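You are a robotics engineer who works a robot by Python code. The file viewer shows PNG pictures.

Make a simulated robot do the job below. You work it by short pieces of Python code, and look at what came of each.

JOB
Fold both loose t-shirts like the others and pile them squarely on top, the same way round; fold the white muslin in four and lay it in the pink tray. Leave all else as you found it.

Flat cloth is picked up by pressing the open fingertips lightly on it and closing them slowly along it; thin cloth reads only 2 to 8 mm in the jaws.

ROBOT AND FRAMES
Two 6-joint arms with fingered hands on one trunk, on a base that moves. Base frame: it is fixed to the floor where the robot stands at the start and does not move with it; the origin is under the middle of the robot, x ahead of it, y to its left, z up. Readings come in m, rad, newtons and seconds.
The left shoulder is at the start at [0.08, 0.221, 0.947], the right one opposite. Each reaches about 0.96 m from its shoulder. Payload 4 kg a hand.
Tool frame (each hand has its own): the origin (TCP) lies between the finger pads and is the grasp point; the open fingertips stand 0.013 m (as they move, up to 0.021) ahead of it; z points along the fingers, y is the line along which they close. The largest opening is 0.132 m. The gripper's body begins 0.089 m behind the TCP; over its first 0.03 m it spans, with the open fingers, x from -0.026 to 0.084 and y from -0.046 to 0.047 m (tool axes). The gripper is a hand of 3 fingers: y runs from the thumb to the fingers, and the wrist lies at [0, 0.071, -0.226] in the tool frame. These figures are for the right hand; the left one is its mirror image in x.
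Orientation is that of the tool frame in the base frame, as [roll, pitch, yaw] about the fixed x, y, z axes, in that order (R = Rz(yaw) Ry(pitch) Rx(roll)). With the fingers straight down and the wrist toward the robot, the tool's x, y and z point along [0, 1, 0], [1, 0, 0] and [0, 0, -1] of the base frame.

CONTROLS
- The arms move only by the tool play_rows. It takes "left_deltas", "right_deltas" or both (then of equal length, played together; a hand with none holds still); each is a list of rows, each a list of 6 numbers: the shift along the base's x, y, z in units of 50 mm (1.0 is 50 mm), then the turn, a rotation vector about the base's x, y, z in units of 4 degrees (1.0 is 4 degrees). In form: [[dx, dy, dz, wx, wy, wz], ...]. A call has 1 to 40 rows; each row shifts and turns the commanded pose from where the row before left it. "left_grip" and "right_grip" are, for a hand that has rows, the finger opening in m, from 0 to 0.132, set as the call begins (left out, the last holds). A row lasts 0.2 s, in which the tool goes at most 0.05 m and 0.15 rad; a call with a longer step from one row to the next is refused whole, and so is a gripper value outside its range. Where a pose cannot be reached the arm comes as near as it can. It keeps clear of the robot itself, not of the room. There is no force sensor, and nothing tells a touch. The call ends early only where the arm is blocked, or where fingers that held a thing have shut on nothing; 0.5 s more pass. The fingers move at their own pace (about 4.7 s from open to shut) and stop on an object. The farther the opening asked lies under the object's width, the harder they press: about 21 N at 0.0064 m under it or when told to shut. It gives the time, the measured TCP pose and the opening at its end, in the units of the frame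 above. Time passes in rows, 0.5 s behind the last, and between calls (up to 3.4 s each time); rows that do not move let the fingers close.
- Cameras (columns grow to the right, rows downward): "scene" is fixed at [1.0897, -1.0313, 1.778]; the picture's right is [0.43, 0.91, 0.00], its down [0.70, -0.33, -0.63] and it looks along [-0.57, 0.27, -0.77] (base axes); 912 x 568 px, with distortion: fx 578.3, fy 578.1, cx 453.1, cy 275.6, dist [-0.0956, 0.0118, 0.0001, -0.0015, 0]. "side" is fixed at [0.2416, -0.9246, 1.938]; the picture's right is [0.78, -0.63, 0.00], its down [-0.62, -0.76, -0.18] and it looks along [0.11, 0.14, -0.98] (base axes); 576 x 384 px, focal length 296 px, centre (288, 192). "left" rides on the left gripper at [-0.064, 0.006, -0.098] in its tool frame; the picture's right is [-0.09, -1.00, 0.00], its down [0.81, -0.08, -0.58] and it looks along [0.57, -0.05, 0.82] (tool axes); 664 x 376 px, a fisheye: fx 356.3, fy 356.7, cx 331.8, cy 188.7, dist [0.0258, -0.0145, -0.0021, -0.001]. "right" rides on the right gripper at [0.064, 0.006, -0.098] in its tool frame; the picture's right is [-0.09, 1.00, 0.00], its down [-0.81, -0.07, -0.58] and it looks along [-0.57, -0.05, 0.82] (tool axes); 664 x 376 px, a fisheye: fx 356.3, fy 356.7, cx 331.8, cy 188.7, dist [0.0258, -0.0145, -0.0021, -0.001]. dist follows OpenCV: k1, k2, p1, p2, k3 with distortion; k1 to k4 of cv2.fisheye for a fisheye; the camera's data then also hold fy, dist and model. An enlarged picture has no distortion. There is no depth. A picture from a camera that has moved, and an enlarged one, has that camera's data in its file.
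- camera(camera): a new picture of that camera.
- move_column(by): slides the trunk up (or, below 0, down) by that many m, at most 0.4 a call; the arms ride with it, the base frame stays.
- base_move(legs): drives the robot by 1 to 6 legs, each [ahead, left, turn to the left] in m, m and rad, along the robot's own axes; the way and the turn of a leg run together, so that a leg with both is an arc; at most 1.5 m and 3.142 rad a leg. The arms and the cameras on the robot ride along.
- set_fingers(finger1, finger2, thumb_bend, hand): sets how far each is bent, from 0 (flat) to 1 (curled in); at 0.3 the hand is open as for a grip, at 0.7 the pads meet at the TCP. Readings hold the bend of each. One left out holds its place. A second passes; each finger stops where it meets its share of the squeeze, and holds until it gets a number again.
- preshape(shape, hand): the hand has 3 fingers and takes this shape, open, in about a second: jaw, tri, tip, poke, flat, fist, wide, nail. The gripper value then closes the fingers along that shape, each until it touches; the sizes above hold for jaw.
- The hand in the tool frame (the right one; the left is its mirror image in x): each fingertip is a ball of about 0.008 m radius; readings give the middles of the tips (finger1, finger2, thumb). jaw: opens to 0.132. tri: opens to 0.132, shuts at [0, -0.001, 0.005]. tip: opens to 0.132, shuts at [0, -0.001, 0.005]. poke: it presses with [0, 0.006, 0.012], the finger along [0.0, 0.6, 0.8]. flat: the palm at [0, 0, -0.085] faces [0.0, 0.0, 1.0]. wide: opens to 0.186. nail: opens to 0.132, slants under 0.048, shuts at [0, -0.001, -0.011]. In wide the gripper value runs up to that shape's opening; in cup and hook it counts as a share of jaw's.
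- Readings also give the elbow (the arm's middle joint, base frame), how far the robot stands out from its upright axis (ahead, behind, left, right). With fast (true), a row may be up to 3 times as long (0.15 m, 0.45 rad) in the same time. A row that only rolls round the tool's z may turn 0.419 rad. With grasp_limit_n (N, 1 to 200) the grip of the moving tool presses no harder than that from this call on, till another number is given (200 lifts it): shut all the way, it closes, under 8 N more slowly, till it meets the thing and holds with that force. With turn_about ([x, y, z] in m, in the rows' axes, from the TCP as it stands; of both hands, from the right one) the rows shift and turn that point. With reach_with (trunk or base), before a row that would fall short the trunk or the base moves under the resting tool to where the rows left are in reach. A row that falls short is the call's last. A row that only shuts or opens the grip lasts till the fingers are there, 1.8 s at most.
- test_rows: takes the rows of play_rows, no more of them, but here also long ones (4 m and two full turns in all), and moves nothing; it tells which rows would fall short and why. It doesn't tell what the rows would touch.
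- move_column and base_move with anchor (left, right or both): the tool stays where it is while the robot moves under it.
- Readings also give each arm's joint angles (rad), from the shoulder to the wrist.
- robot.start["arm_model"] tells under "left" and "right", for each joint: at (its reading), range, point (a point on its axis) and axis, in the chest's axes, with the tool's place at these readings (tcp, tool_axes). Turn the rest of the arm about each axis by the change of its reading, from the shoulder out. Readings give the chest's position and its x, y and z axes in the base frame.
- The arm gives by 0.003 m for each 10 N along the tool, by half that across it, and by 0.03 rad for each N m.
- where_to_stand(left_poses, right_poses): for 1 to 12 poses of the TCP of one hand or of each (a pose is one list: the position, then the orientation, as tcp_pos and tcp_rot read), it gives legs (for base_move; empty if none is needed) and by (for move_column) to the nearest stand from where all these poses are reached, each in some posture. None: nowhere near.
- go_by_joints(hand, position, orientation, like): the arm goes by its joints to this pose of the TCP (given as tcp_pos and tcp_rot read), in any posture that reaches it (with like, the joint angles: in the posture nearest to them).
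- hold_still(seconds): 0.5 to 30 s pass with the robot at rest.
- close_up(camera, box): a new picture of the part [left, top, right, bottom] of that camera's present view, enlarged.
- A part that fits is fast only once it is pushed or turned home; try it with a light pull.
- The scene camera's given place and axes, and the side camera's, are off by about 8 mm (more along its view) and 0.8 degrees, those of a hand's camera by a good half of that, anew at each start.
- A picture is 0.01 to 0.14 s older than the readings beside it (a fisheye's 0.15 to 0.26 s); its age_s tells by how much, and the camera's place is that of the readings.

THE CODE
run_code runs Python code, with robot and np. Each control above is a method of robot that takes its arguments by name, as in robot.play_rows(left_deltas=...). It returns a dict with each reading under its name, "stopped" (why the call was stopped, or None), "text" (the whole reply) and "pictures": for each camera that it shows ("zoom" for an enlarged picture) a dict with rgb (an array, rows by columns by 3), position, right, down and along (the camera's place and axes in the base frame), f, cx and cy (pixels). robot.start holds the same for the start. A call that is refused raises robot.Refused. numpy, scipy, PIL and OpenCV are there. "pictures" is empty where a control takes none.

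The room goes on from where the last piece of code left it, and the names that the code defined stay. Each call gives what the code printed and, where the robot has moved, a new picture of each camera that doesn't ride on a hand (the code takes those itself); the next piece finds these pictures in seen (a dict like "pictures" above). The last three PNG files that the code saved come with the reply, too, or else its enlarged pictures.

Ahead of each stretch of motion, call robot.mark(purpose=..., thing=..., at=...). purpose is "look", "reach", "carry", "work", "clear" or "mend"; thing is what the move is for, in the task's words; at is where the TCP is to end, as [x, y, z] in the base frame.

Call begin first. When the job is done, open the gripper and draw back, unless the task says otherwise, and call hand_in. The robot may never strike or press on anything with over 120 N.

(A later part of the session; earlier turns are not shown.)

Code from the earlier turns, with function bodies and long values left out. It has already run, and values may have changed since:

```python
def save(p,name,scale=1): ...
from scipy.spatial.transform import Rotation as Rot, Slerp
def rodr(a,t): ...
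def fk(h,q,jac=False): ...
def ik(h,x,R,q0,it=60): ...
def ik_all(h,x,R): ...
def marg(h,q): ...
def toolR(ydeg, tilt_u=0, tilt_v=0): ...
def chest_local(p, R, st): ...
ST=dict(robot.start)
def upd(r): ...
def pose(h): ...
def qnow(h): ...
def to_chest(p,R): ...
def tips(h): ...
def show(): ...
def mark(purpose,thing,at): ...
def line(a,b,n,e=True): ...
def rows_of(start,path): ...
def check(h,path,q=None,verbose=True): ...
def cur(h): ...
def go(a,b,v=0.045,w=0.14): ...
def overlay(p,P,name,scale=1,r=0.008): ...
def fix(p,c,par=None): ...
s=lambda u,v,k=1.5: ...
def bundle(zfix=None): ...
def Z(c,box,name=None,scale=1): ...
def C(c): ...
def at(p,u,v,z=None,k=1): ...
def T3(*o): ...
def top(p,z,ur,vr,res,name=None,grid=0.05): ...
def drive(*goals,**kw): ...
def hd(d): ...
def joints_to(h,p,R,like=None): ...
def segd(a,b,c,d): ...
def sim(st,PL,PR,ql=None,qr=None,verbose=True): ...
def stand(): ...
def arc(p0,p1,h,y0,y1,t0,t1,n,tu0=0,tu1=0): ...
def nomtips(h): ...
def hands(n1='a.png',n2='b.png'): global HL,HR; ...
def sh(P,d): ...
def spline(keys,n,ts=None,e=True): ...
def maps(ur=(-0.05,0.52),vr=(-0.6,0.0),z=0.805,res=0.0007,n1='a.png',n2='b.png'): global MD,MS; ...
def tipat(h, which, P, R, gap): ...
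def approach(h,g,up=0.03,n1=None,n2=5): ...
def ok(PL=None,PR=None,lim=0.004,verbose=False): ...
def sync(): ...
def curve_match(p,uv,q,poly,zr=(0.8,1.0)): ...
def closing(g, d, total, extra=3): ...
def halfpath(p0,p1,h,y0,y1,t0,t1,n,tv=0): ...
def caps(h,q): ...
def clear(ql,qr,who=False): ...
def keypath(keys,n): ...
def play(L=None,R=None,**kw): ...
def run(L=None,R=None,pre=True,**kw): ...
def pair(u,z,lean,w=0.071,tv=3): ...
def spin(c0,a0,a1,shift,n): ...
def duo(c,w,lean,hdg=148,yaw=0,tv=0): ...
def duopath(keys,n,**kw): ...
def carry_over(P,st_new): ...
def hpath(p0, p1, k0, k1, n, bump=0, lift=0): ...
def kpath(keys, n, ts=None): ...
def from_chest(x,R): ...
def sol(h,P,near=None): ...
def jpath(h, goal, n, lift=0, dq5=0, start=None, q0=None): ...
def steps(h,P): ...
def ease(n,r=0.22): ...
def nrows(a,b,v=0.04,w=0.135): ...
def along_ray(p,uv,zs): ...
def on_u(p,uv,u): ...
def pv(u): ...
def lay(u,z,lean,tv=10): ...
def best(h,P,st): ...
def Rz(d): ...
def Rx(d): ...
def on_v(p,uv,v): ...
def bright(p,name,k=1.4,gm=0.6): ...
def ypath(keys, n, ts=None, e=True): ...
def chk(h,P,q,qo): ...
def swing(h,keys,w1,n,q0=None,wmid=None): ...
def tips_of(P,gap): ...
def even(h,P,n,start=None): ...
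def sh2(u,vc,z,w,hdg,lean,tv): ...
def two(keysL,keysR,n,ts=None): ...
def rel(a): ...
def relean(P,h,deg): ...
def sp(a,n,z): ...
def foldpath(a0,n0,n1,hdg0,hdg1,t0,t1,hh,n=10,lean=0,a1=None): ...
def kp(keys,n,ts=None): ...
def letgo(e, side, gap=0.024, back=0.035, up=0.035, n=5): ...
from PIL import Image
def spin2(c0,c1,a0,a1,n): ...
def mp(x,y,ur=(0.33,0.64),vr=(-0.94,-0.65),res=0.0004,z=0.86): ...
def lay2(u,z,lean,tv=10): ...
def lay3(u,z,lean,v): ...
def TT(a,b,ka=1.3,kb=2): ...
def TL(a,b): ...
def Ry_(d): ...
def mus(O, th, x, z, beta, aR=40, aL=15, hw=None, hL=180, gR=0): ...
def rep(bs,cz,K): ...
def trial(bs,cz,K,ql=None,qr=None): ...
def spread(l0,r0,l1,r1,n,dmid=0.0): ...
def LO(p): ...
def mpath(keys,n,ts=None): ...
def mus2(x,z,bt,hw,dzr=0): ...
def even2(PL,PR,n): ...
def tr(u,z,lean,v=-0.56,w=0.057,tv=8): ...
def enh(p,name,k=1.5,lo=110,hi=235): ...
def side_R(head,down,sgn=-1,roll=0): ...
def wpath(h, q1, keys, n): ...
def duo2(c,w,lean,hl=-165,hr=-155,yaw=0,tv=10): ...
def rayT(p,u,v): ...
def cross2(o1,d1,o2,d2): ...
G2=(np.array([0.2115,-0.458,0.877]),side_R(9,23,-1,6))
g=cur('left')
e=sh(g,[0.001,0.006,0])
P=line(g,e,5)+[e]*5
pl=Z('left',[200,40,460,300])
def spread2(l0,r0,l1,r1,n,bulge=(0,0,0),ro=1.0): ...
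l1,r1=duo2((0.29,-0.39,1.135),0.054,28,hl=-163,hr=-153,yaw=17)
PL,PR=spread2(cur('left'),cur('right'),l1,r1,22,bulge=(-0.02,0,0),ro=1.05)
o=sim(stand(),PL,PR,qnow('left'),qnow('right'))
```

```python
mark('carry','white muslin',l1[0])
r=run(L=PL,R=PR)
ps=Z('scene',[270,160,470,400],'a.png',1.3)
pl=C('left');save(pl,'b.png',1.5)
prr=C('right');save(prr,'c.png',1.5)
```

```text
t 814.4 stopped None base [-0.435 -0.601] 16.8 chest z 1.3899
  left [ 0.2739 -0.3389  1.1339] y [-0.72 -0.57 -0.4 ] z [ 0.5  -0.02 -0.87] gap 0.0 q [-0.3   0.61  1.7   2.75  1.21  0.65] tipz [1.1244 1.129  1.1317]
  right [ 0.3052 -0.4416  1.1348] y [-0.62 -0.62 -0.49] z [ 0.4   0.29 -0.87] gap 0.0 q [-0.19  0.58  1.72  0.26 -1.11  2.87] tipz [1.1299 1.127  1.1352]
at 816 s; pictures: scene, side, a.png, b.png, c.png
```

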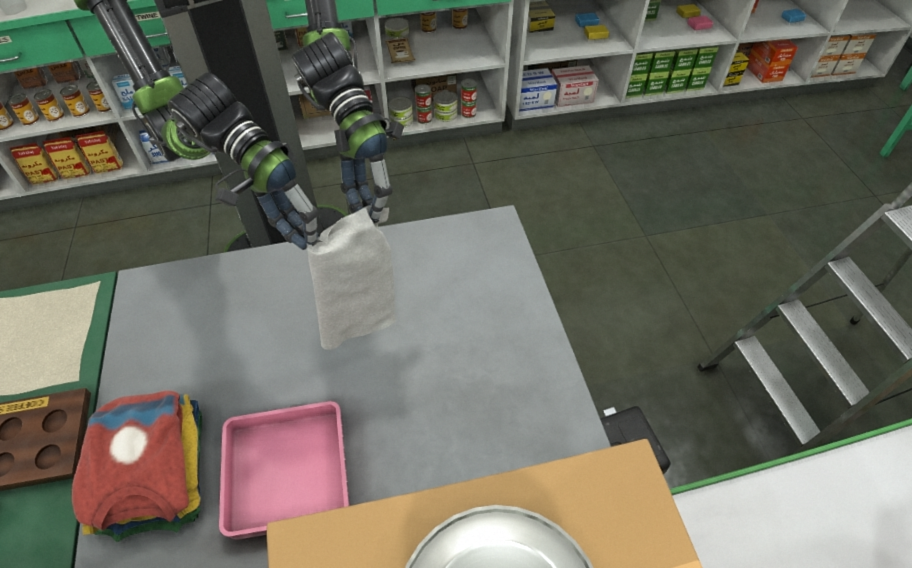

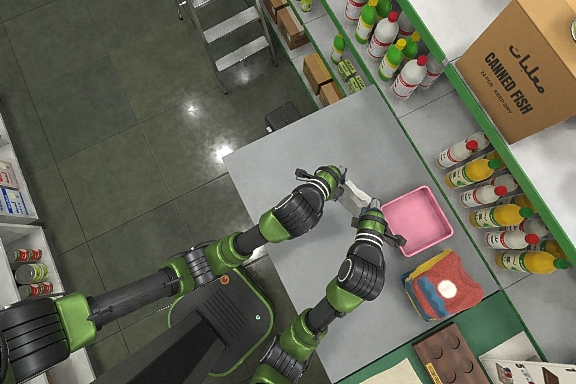

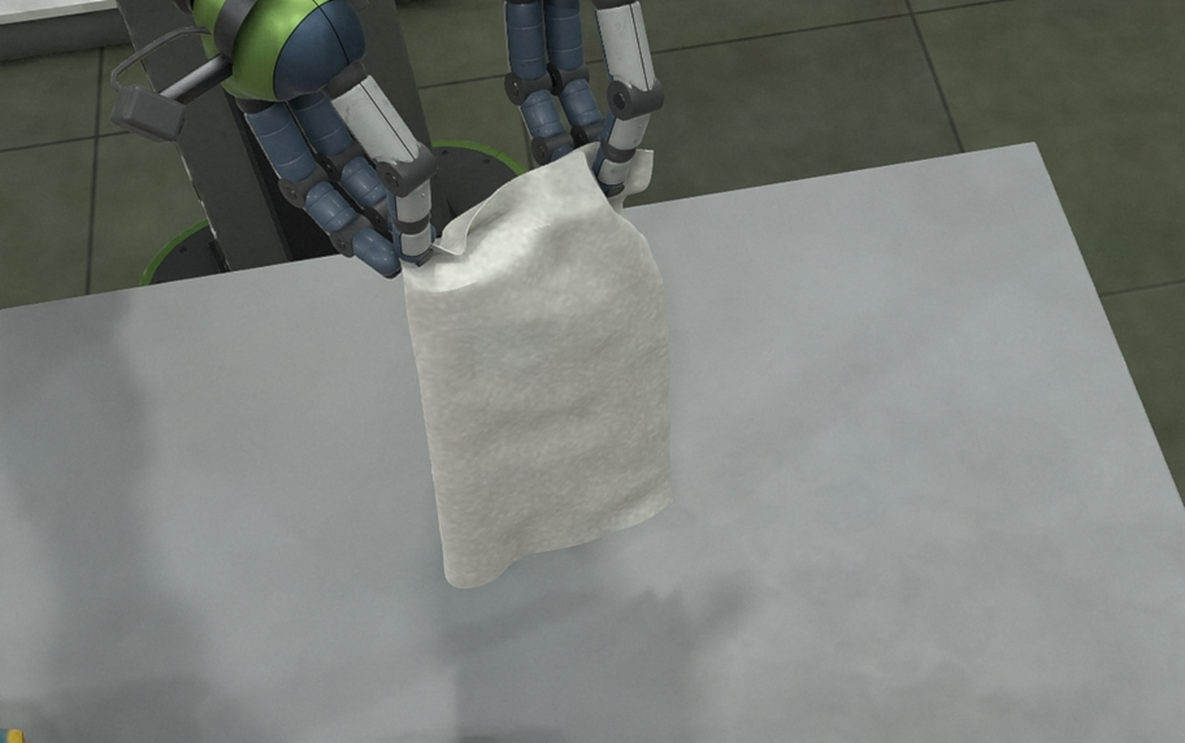

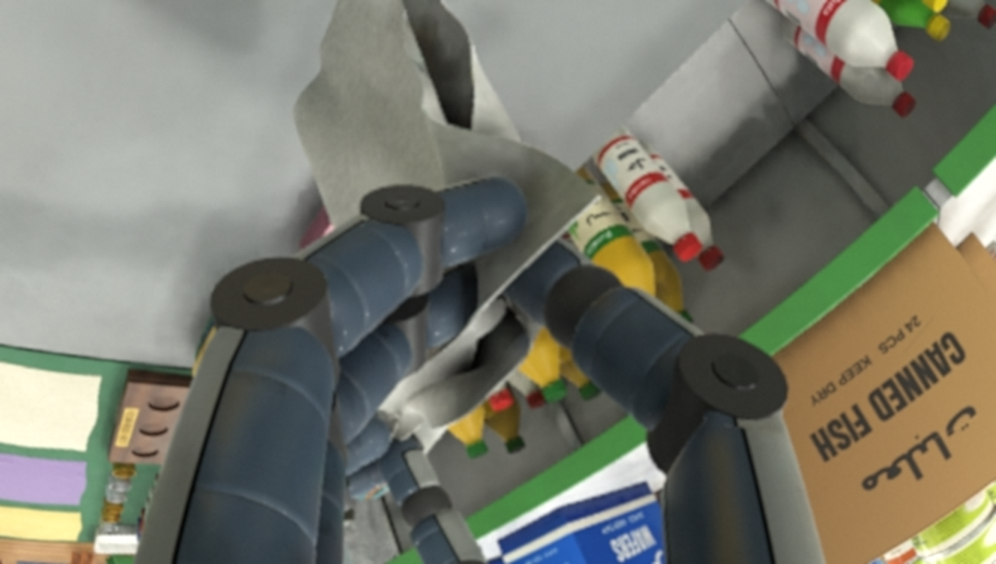

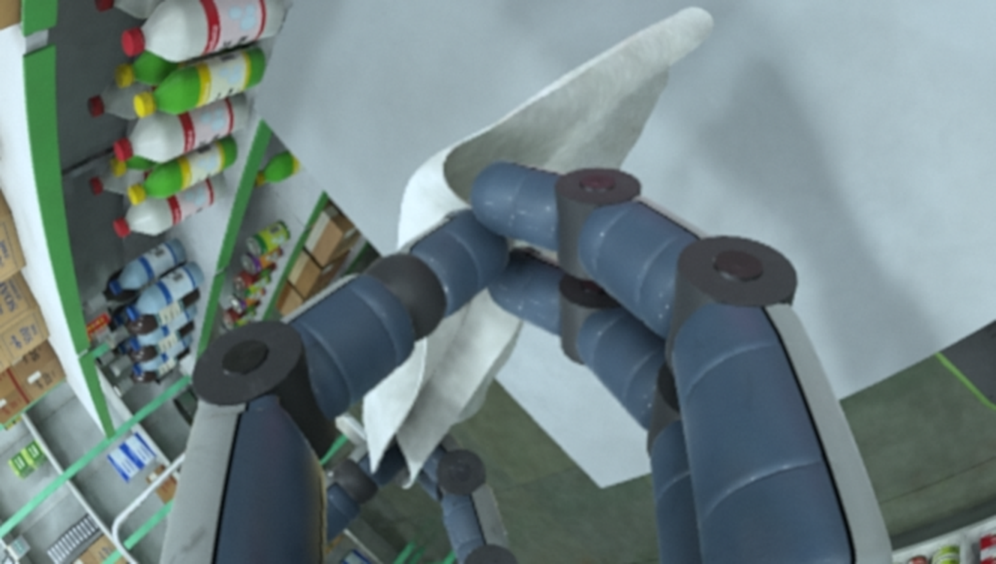

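```python
ps=Z('scene',[290,190,420,360],'a.png',1.5)
pl=Z('left',[170,0,420,200],'b.png',1.3)
prr=Z('right',[220,0,500,340],'c.png',1.3)
```

```text
at 821 s; pictures: a.png, b.png, c.png
```

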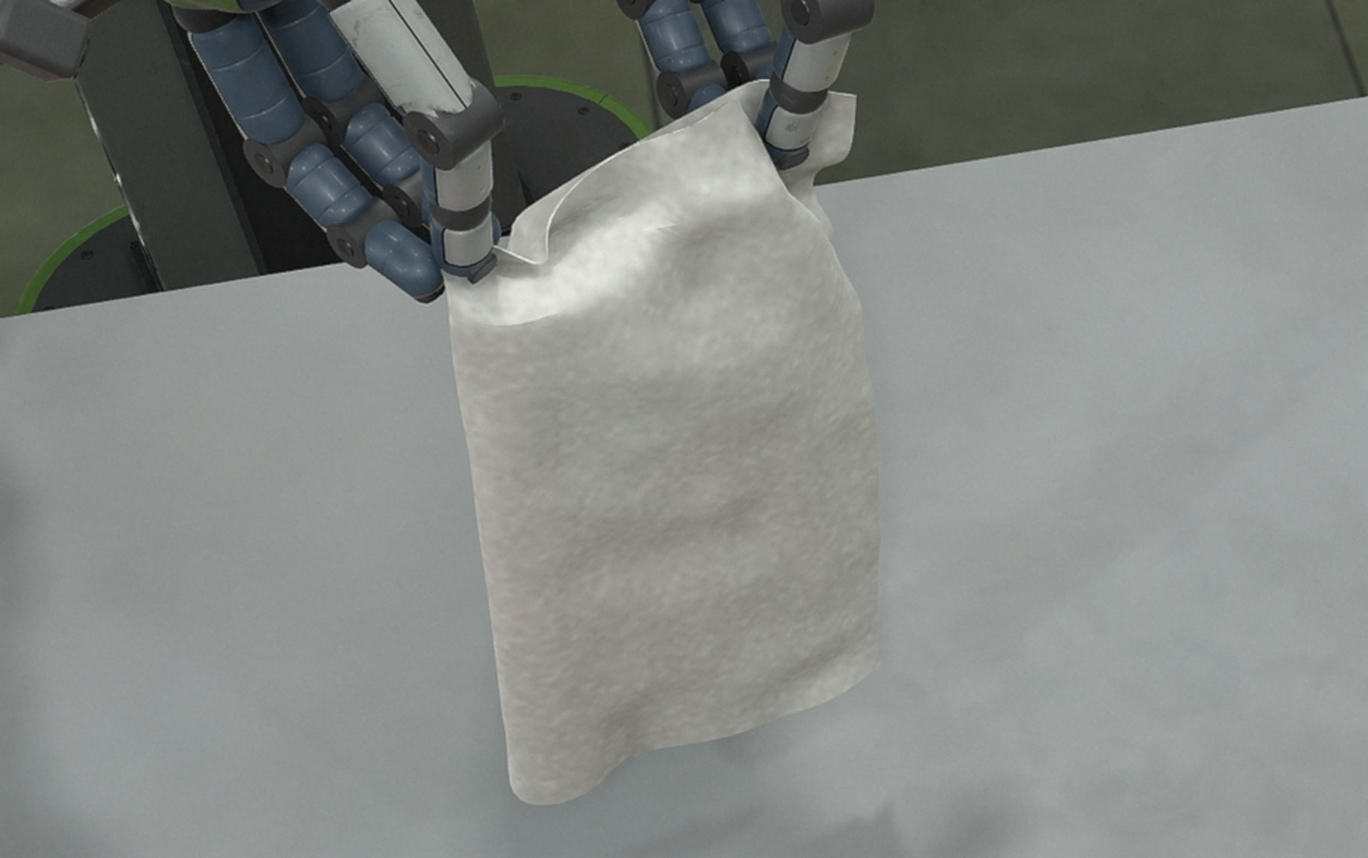

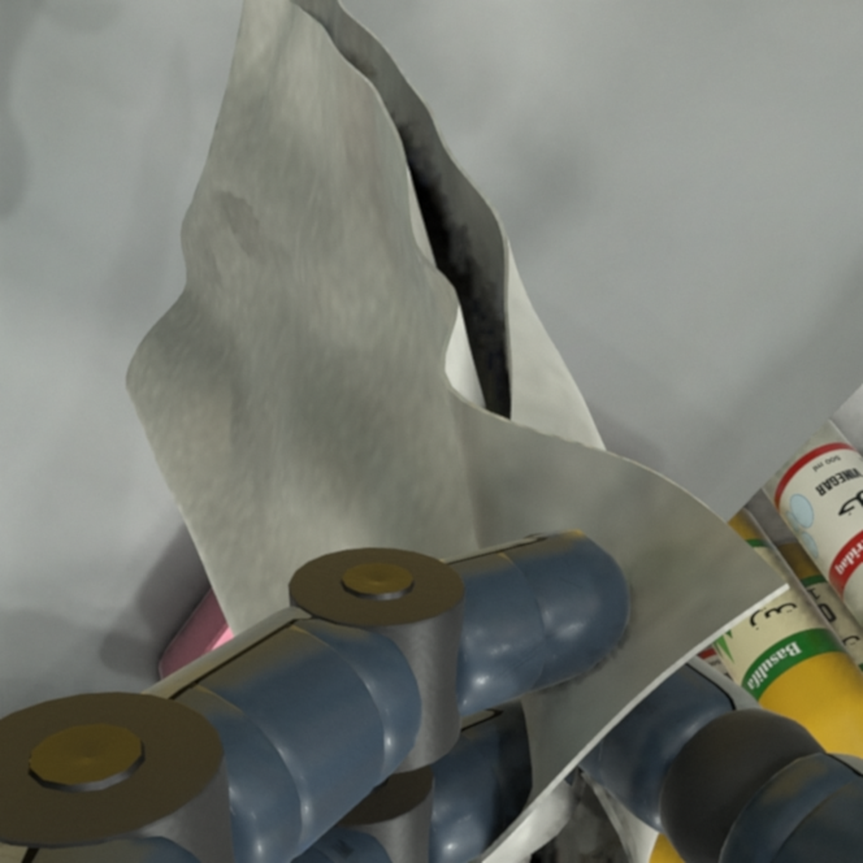

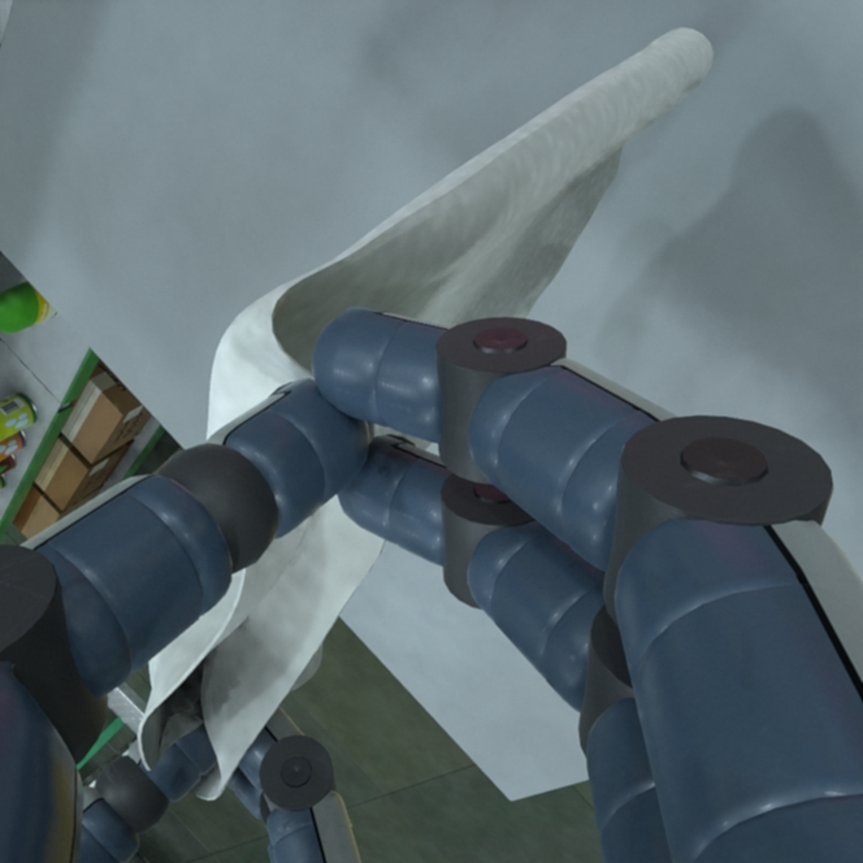

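```python
print('bottom fold',T3((ps,*s(535,800,1.5)),(prr,*s(692,40,1.3))),T3((ps,*s(535,800,1.5)),(pl,*s(135,380,1.3))))
for z in (0.84,0.85,0.86): print(z,'free',at(ps,878,668,z=z,k=1.5),'mid',at(ps,660,748,z=z,k=1.5),'fold',at(ps,530,800,z=z,k=1.5))
pl3=Z('left',[200,0,300,60],'a.png',1.2)
psd=Z('side',[320,160,400,240],'b.png',1.6)
```

```text
bottom fold (array([ 0.3323, -0.4673,  0.864 ]), 0.0009) (array([ 0.3271, -0.4703,  0.8567]), 0.0015)
0.84 free [ 0.2861 -0.3348  0.84  ] mid [ 0.3043 -0.4222  0.84  ] fold [ 0.3167 -0.4729  0.84  ]
0.85 free [ 0.2929 -0.335   0.85  ] mid [ 0.3109 -0.4215  0.85  ] fold [ 0.3231 -0.4716  0.85  ]
0.86 free [ 0.2997 -0.3352  0.86  ] mid [ 0.3175 -0.4208  0.86  ] fold [ 0.3296 -0.4704  0.86  ]
at 825 s; pictures: a.png, b.png
```

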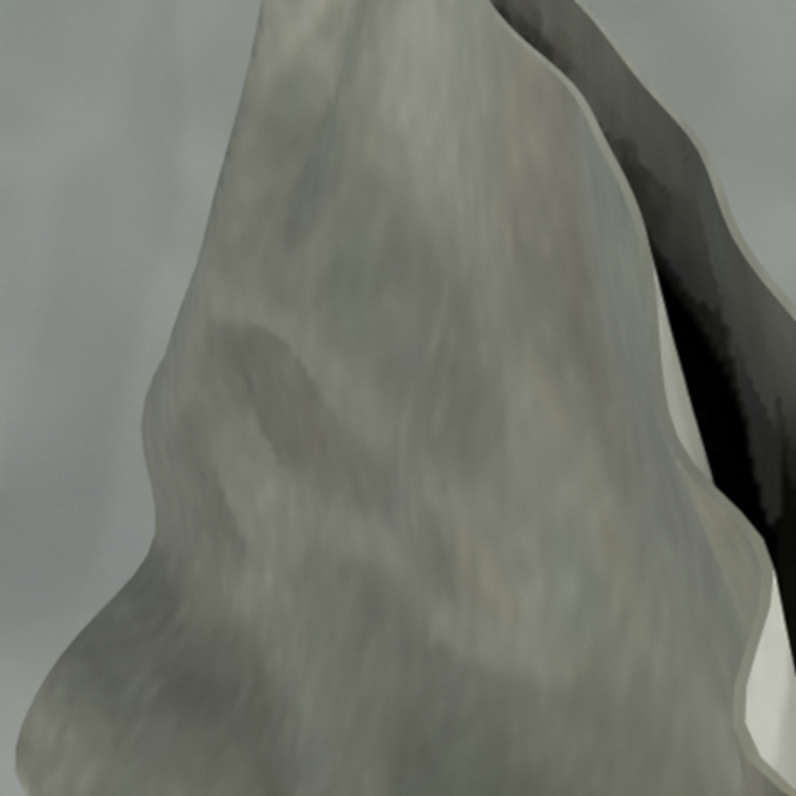

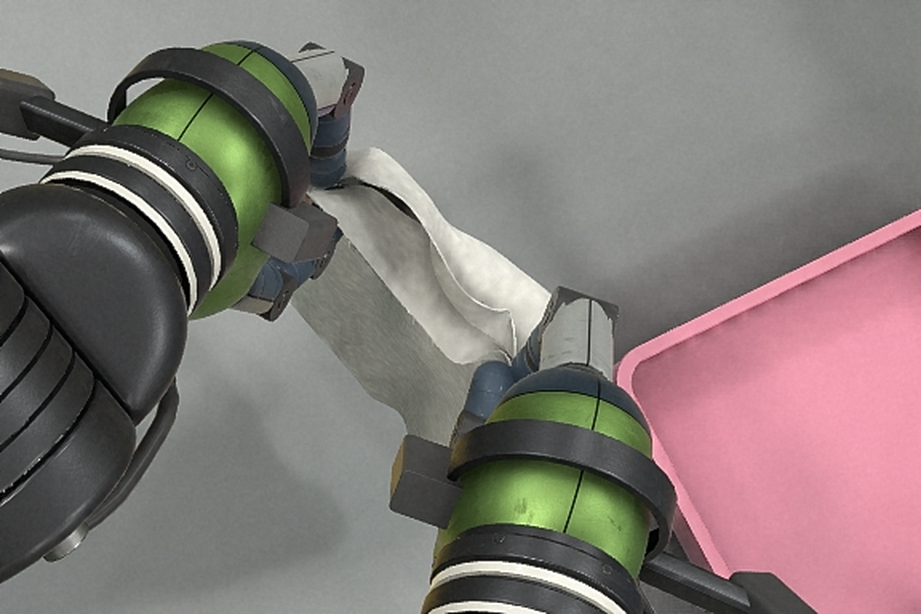

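```python
stT=(-0.26,-0.50,-5,1.39)
def tr2(u,z,lean,v=-0.558,w=0.058,tl=12,trr=6,dz=0.003,hl=-162,hr=-155):
    Q=Rz(-1.6);c=np.array([u,v-0.028*(u-0.53),z])
    return (c+Q@[0,w,dz],Q@toolR(hl,lean,-tl)),(c-Q@[0,w,dz],Q@toolR(hr,lean,trr))
a,b=tr2(0.435,1.15,28)
a0,b0=carry_over(a,stT),carry_over(b,stT)
PL=spline([cur('left'),a0],6);PR=spline([cur('right'),b0],6)
print(ok(PL,PR,verbose=True))
keys=[tr2(*k) for k in [(0.435,1.15,28),(0.44,1.085,28),(0.53,1.02,32),(0.616,0.947,36),(0.616,0.924,36),(0.553,0.882,26),(0.475,0.85,10)]]
L_,R_=duopath(keys,30)
sim(stT,L_,R_,ik('left',*to_chest(*a0),qnow('left'))[0],ik('right',*to_chest(*b0),qnow('right'))[0])
e=keys[-1][1]
for x,y,z in [(0.084,-0.02,-0.089),(0.084,0.03,-0.089),(0.064,0.006,-0.098)]: print(np.round(e[0]+e[1]@[x,y,z],3))
```

```text
left [-0.31  0.52  1.71  2.72  1.22  0.65] [-0.3   0.6   1.93  2.75  1.36  0.67]
right [-0.24  0.51  1.73  0.19 -1.24  2.87] [-0.19  0.58  1.9   0.26 -1.12  2.89]
clear 0.055
True
  left err 0.000 qmin [-0.32  0.43  0.6   1.99  0.39  0.68] qmax [-0.22  0.83  1.91  2.78  1.35  1.62] elbow z 1.07
  right err 0.000 qmin [-0.23  0.43  0.24  0.2  -1.22  0.99] qmax [-0.19  0.99  1.89  1.92 -0.21  2.89] elbow z 1.07
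  clear [0.059 0.059 0.059 0.058 0.058 0.058 0.058 0.058 0.059 0.06 ]
[ 0.509 -0.693  0.936]
[ 0.464 -0.712  0.926]
[ 0.476 -0.685  0.94 ]
at 825 s; pictures: none, as the robot has not moved
```

```python
for st_ in [(-0.25,-0.505,-2,1.39),(-0.25,-0.51,0,1.39),(-0.245,-0.505,-3,1.39)]:
    a0,b0=carry_over(a,st_),carry_over(b,st_)
    print(st_)
    sim(st_,L_,R_,ik('left',*to_chest(*a0),qnow('left'))[0],ik('right',*to_chest(*b0),qnow('right'))[0])
print({k:v for k,v in ST.items() if 'out' in k or 'stand' in k})
```

```text
(-0.25, -0.505, -2, 1.39)
  left err 0.000 qmin [-0.37  0.43  0.58  1.97  0.38  0.68] qmax [-0.27  0.84  1.9   2.78  1.34  1.64] elbow z 1.07
  right err 0.000 qmin [-0.19  0.38  0.67  0.18 -1.26  1.94] qmax [-0.14  0.77  1.96  1.   -0.24  2.9 ] elbow z 1.06
  clear [0.059 0.059 0.059 0.058 0.058 0.058 0.058 0.059 0.059 0.06 ]
(-0.25, -0.51, 0, 1.39)
  left err 0.000 qmin [-0.4   0.44  0.47  1.86  0.36  0.67] qmax [-0.3   0.89  1.88  2.78  1.33  1.77] elbow z 1.07
  right err 0.000 qmin [-0.16  0.36  0.75  0.18 -1.27  2.06] qmax [-0.11  0.73  1.99  0.89 -0.26  2.91] elbow z 1.05
  clear [0.059 0.059 0.059 0.058 0.058 0.058 0.058 0.059 0.059 0.06 ]
(-0.245, -0.505, -3, 1.39)
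  left err 0.000 qmin [-0.36  0.41  0.68  2.08  0.41  0.67] qmax [-0.26  0.78  1.93  2.78  1.36  1.53] elbow z 1.06
  right err 0.000 qmin [-0.21  0.38  0.68  0.18 -1.26  1.96] qmax [-0.16  0.77  1.97  0.98 -0.24  2.9 ] elbow z 1.06
  clear [0.059 0.059 0.059 0.058 0.058 0.058 0.058 0.059 0.059 0.06 ]
{'stands out': [0.78, 0.29, 0.31, 0.3], "left joints allow a turn about the tool's z of": [0.175, -1.396], "right joints allow a turn about the tool's z of": [0.0, -1.745], 'left hand out of reach, approached as far as the arm can': "row 8 (row 8: the arm would meet the robot's body; short by 0.006 m and 0.017 rad)"}
at 825 s; pictures: none, as the robot has not moved
```

```python
stT=(-0.247,-0.503,-3,1.39)
a0,b0=carry_over(a,stT),carry_over(b,stT)
PL=spline([cur('left'),a0],6);PR=spline([cur('right'),b0],6)
mark('carry','white muslin',a[0])
r=run(L=PL,R=PR,quiet=True)
r=drive((-0.325,-0.512,1),stT[:3])
```

```text
t 831.0 stopped None base [-0.241 -0.508] -2.8 chest z 1.3899
  left [ 0.4363 -0.4921  1.1525] y [-0.86 -0.33 -0.38] z [ 0.46 -0.21 -0.86] gap 0.0 q [-0.36  0.5   1.96  2.71  1.38  0.66] tipz [1.1427 1.1482 1.1502]
  right [ 0.4338 -0.6078  1.1477] y [-0.8  -0.38 -0.46] z [ 0.47  0.09 -0.88] gap 0.0 q [-0.22  0.47  1.99  0.17 -1.28  2.91] tipz [1.1464 1.1388 1.1471]
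at 831 s; pictures: scene, side
```

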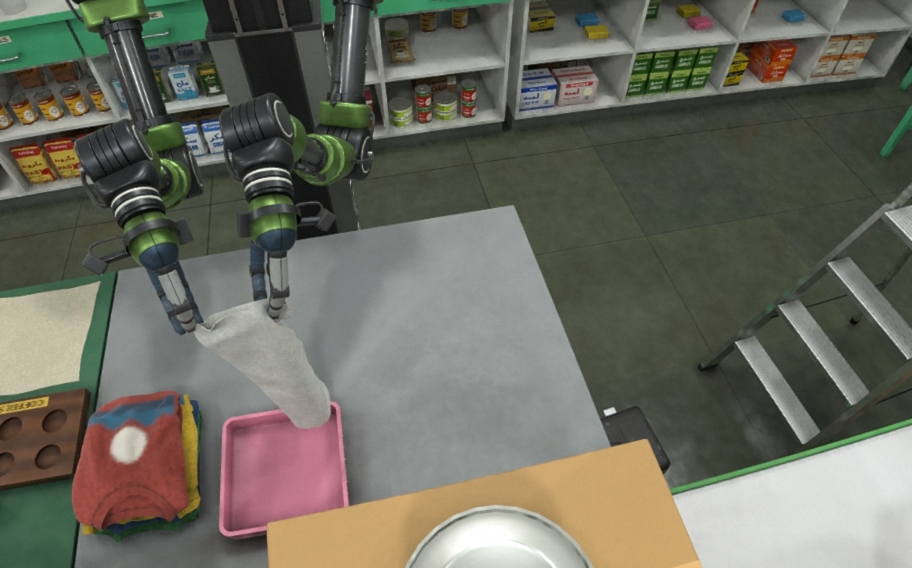

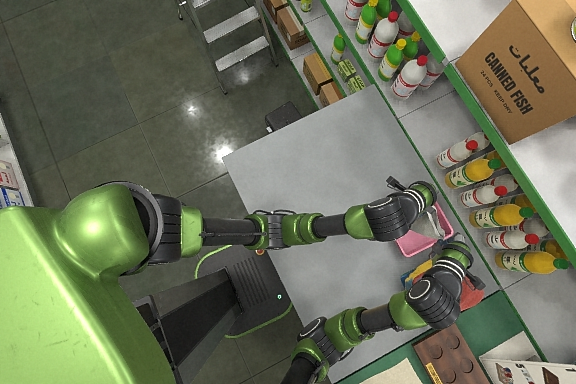

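```python
ps=Z('scene',[160,270,380,480],'a.png',1.4)
pl=C('left');save(pl,'b.png',1.5)
prr=C('right');save(prr,'c.png',1.5)
```

```text
at 836 s; pictures: a.png, b.png, c.png
```

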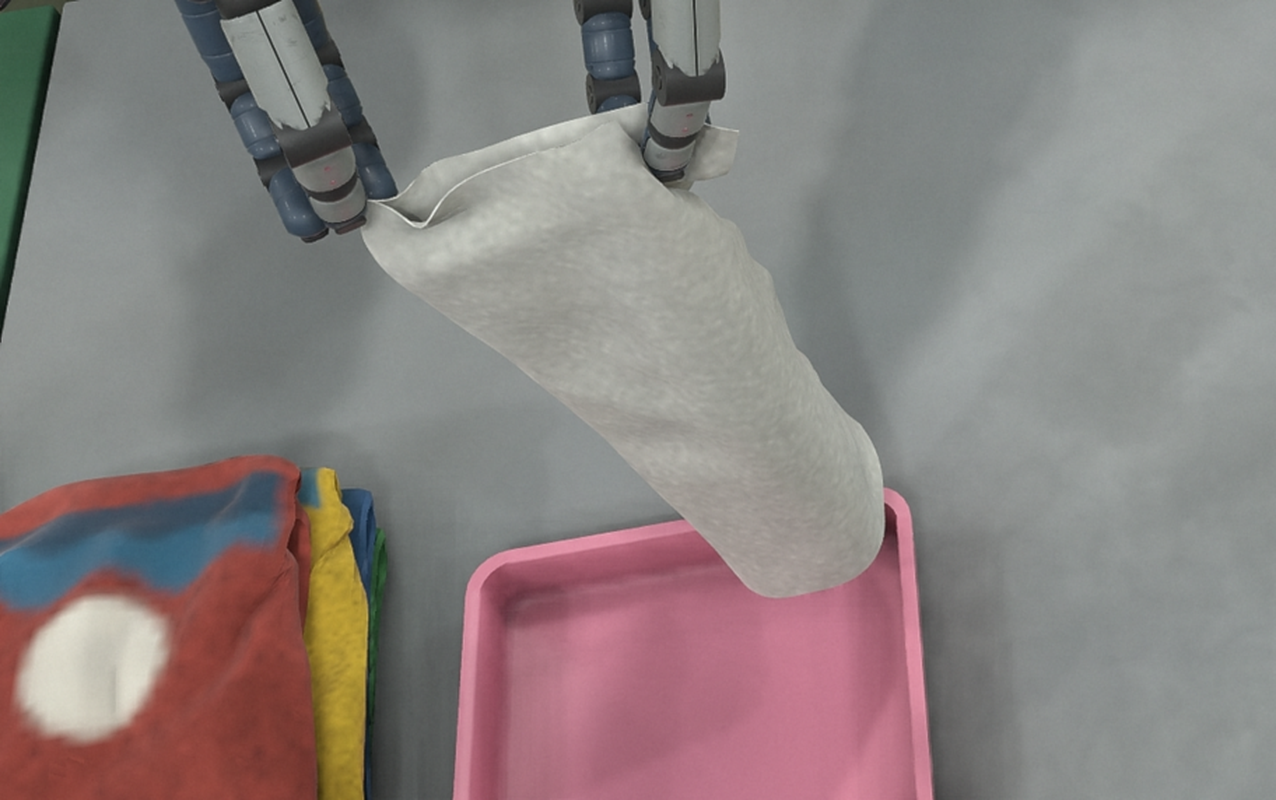

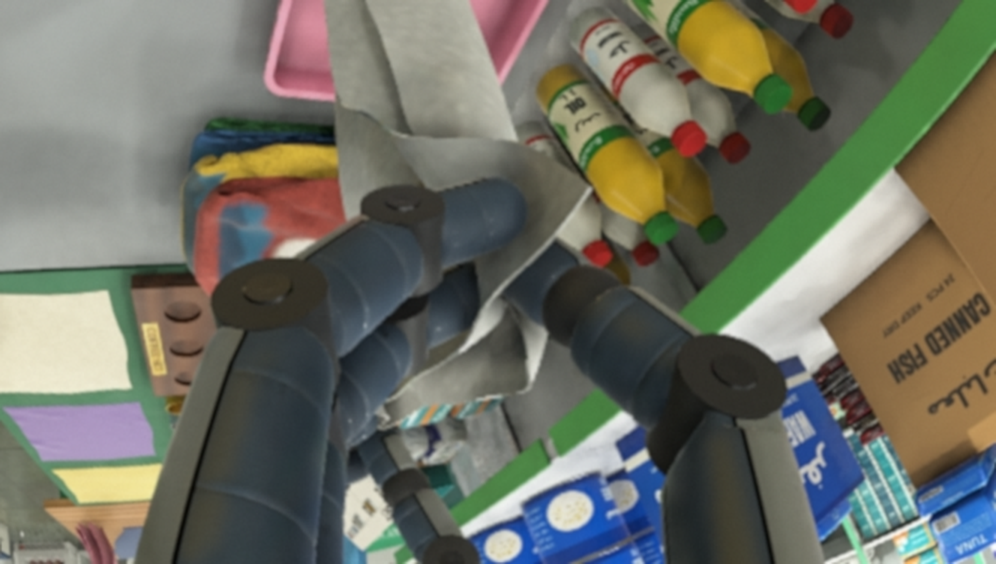

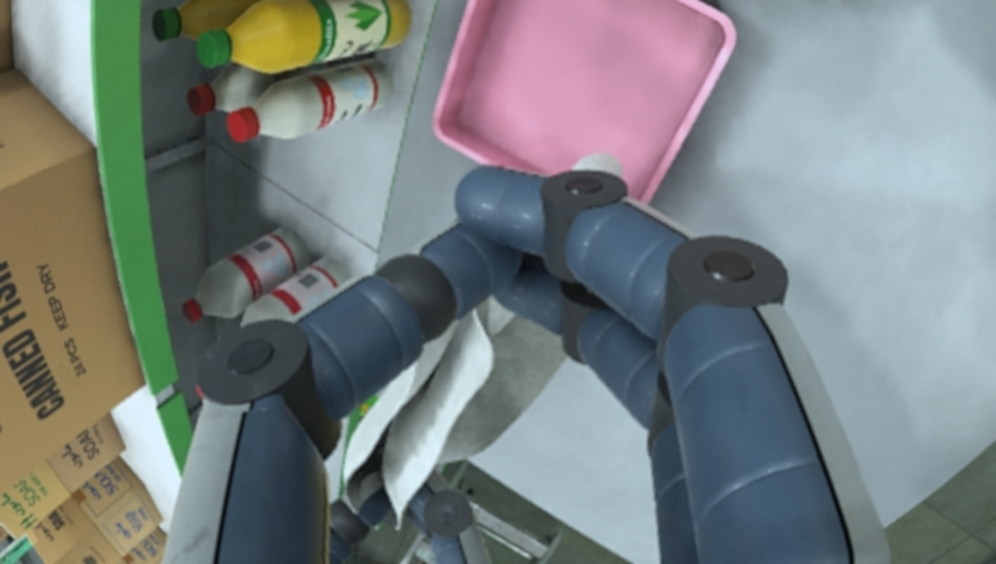

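```python
ps2=Z('scene',[170,280,300,360],'a.png',1.4)
prr=Z('right',[220,100,420,370],'b.png',1.4)
pl=Z('left',[220,170,400,340],'c.png',1.4)
```

```text
at 841 s; pictures: a.png, b.png, c.png
```

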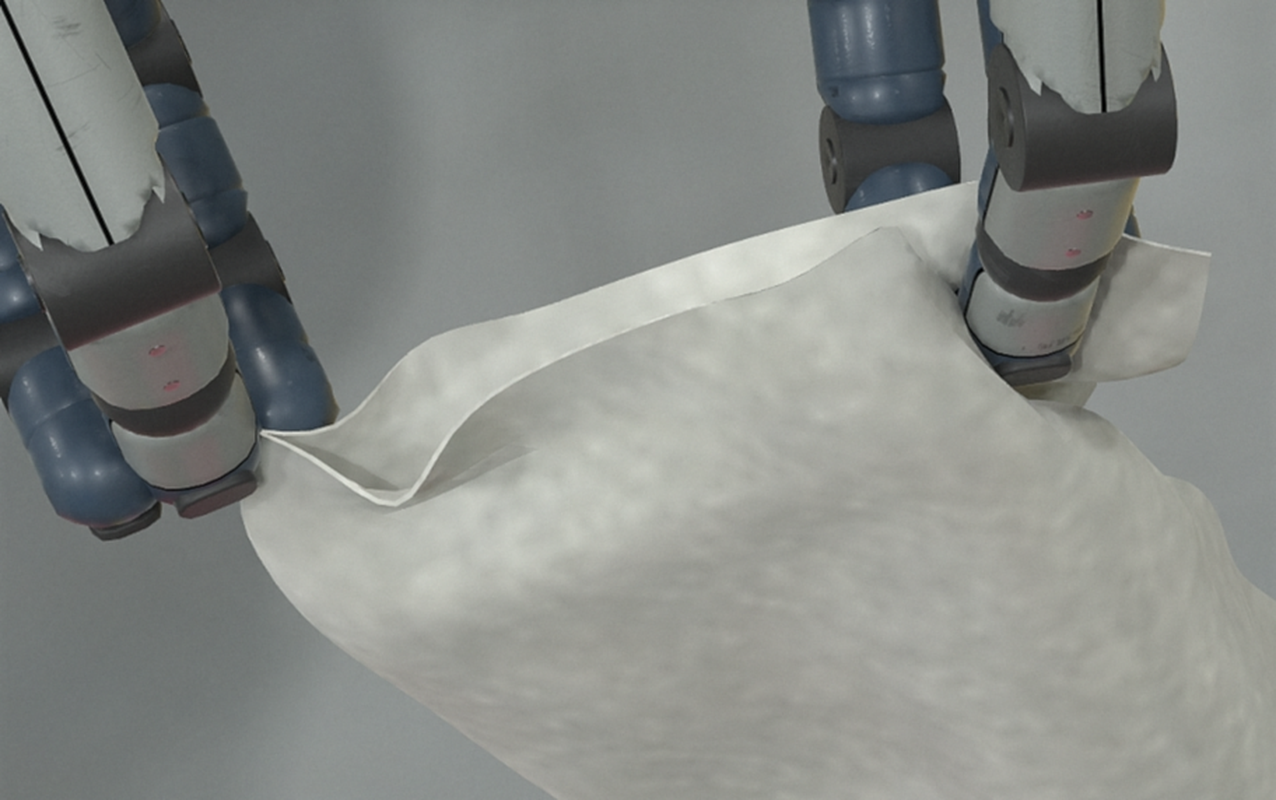

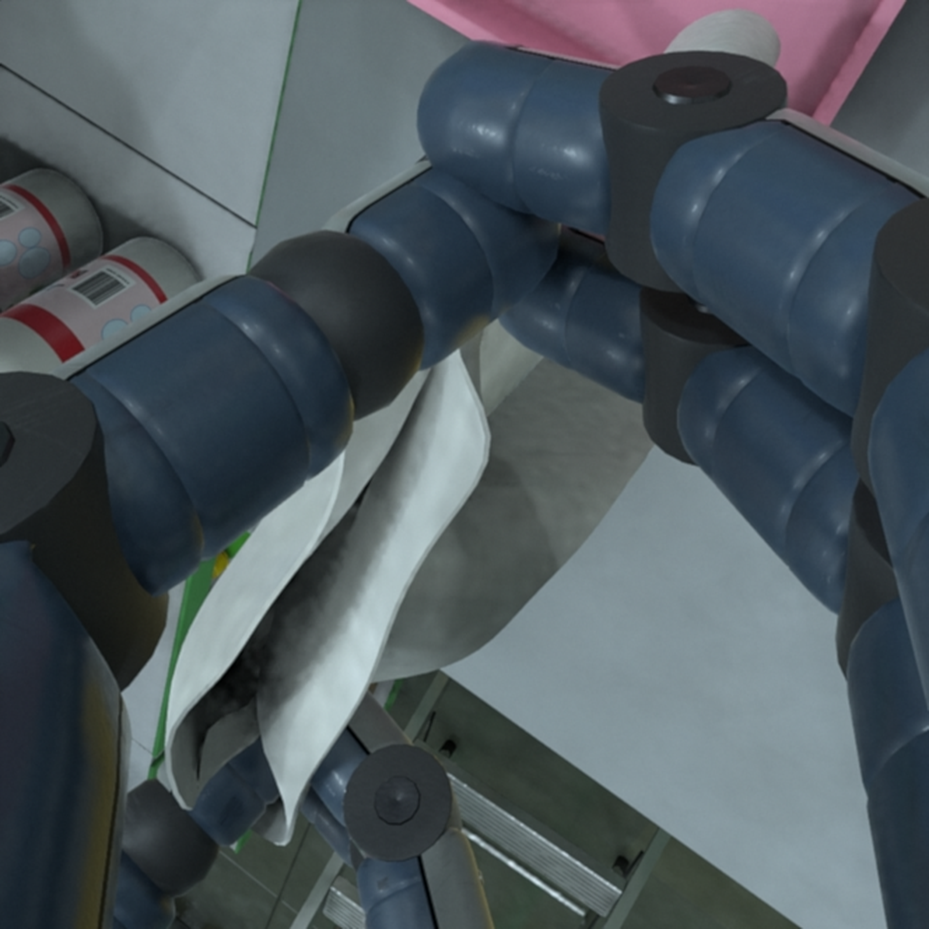

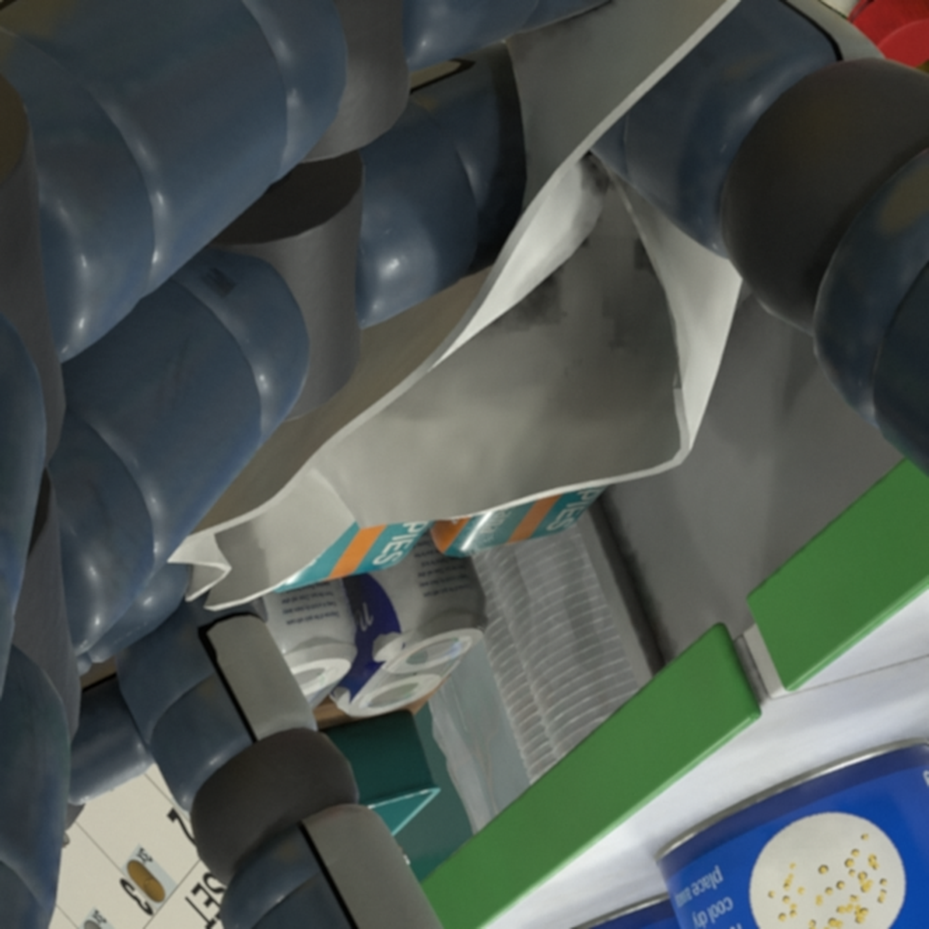

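```python
print('bottom fold',T3((ps,*s(770,592,1.4)),(prr,*s(725,18,1.4))))
print('right hold',T3((ps2,*s(262,432,1.4)),(pl,*s(188,597,1.4))))
print('lower free corner', T3((ps2,*s(1210,253,1.4)),(C('left'),590/1.5,188/1.5)))
print('upper kink', T3((ps2,*s(885,228,1.4)),(pl,*s(688,455,1.4))),T3((ps2,*s(885,228,1.4)),(prr,*s(185,805,1.4))))
print(np.round(tips('right'),4));print(np.round(tips('left'),4))
for z in (0.86,0.87,0.88): print(z,at(ps,883,530,z=z,k=1.4),at(ps,850,582,z=z,k=1.4),at(ps,770,595,z=z,k=1.4))
pl4=Z('left',[190,0,400,130],'a.png',1.4)
psd=Z('side',[390,170,480,270],'b.png',1.6)
```

```text
bottom fold (array([ 0.4778, -0.5219,  0.853 ]), 0.0006)
right hold (array([ 0.4374, -0.6028,  1.1429]), 0.0013)
lower free corner (array([ 0.4433, -0.4675,  1.1536]), 0.002)
upper kink (array([ 0.4437, -0.5093,  1.1738]), 0.0003) (array([ 0.4416, -0.5102,  1.1713]), 0.0001)
[[ 0.44   -0.6186  1.1464]
 [ 0.4285 -0.5974  1.1388]
 [ 0.4376 -0.6071  1.1471]]
[[ 0.4325 -0.4829  1.1427]
 [ 0.4349 -0.5067  1.1482]
 [ 0.4424 -0.4923  1.1502]]
0.86 [ 0.4623 -0.4677  0.86  ] [ 0.4848 -0.4848  0.86  ] [ 0.4831 -0.5211  0.86  ]
0.87 [ 0.4674 -0.4665  0.87  ] [ 0.4896 -0.4834  0.87  ] [ 0.4879 -0.5193  0.87  ]
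0.88 [ 0.4724 -0.4653  0.88  ] [ 0.4944 -0.4821  0.88  ] [ 0.4927 -0.5175  0.88  ]
at 846 s; pictures: a.png, b.png
```

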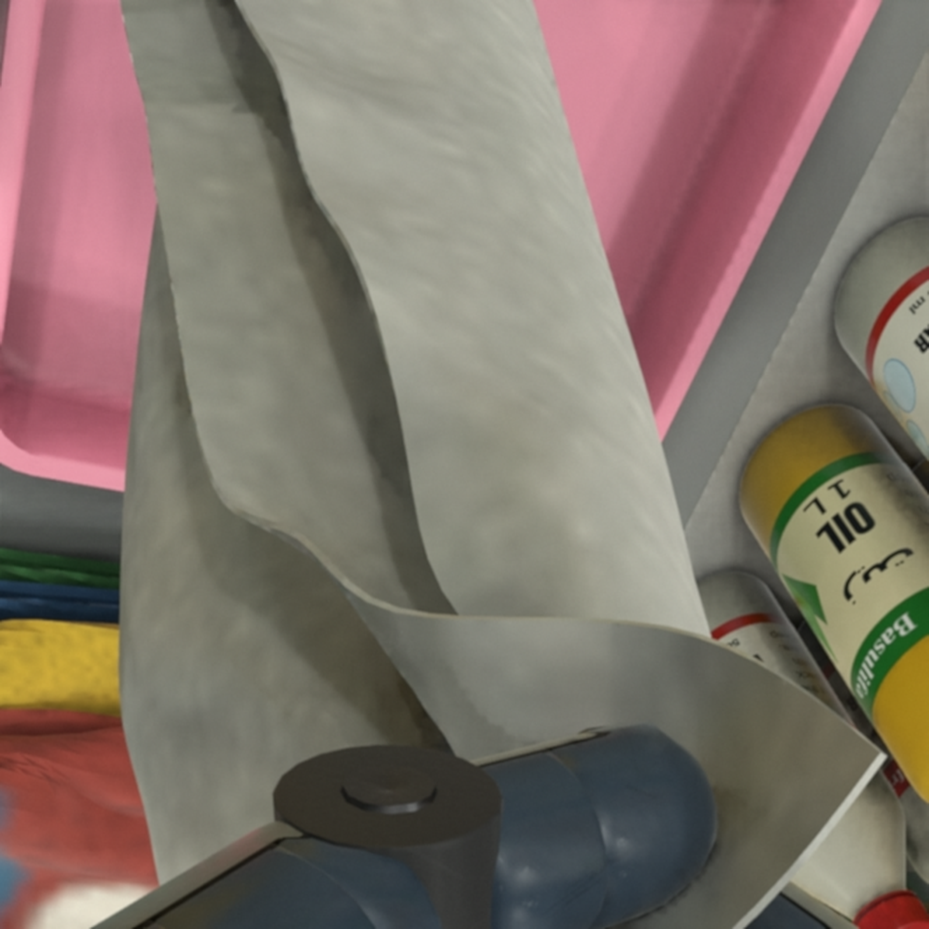

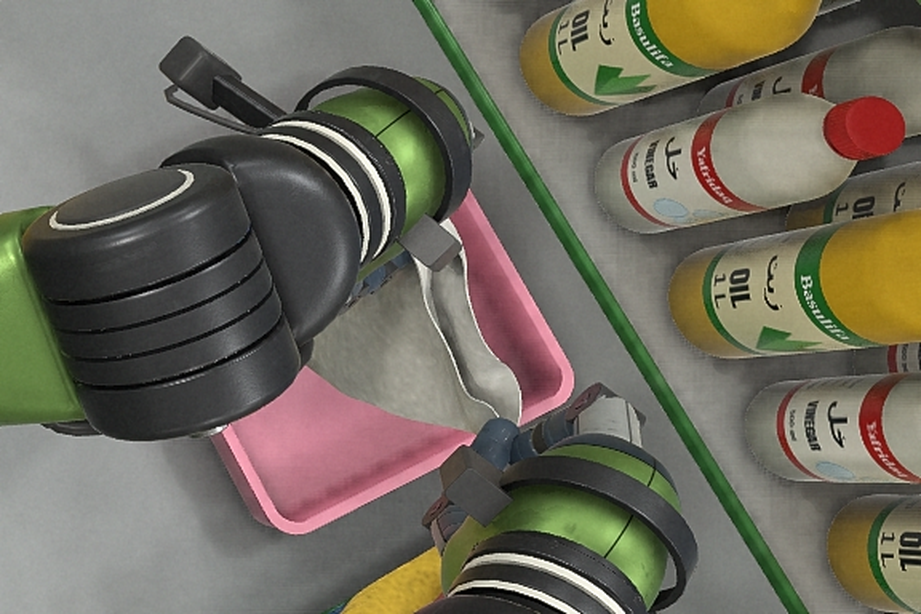

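```python
a1=(np.array([0.432,-0.5255,1.143]),cur('left')[1]);b1=(np.array([0.430,-0.6335,1.169]),Rz(-1.6)@toolR(-153,28,3))
PL=spline([cur('left'),a1],8);PR=spline([cur('right'),b1],8)
print([round(np.linalg.norm(x[0]-y[0]),4) for x,y in zip(PL,PR)])
mark('mend','white muslin',b1[0])
r=run(L=PL,R=PR)
```

```text
[np.float64(0.1153), np.float64(0.1142), np.float64(0.1132), np.float64(0.1124), np.float64(0.1118), np.float64(0.1113), np.float64(0.1111), np.float64(0.1111)]
t 848.1 stopped None base [-0.241 -0.508] -2.8 chest z 1.39
  left [ 0.4328 -0.5258  1.1425] y [-0.86 -0.33 -0.38] z [ 0.46 -0.21 -0.86] gap 0.0 q [-0.43  0.5   1.92  2.65  1.36  0.72] tipz [1.1327 1.1382 1.1402]
  right [ 0.4308 -0.6338  1.1682] y [-0.8  -0.42 -0.44] z [ 0.47  0.04 -0.88] gap 0.0 q [-0.18  0.5   2.02  0.19 -1.37  2.84] tipz [1.1653 1.1605 1.1677]
at 848 s; pictures: scene, side
```

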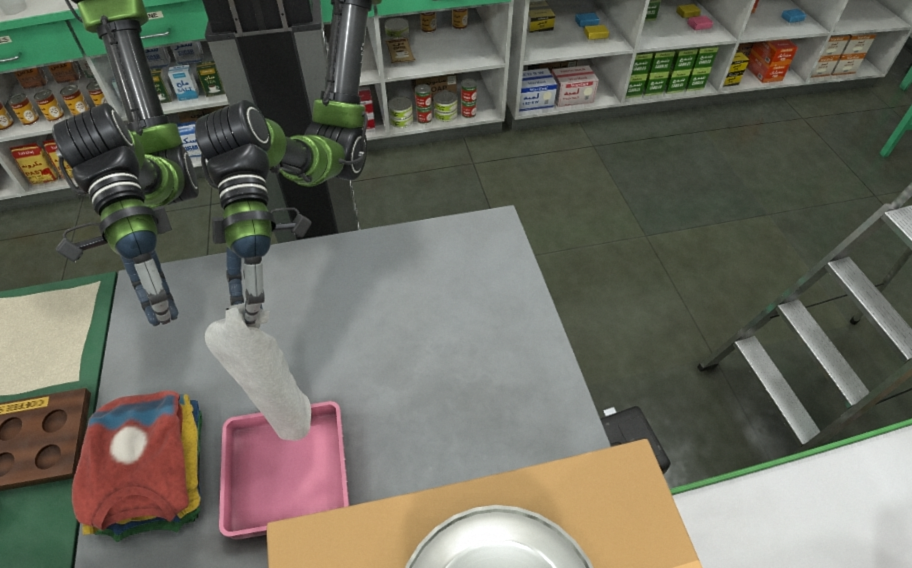

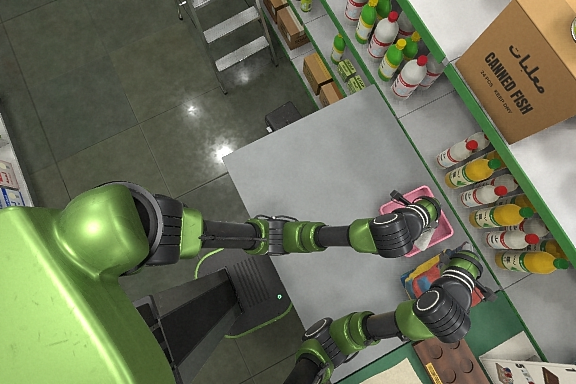

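```python
ps=Z('scene',[150,280,370,490],'a.png',1.4)
pl=C('left');save(pl,'b.png',1.5)
prr=C('right');save(prr,'c.png',1.5)
```

```text
at 852 s; pictures: a.png, b.png, c.png
```

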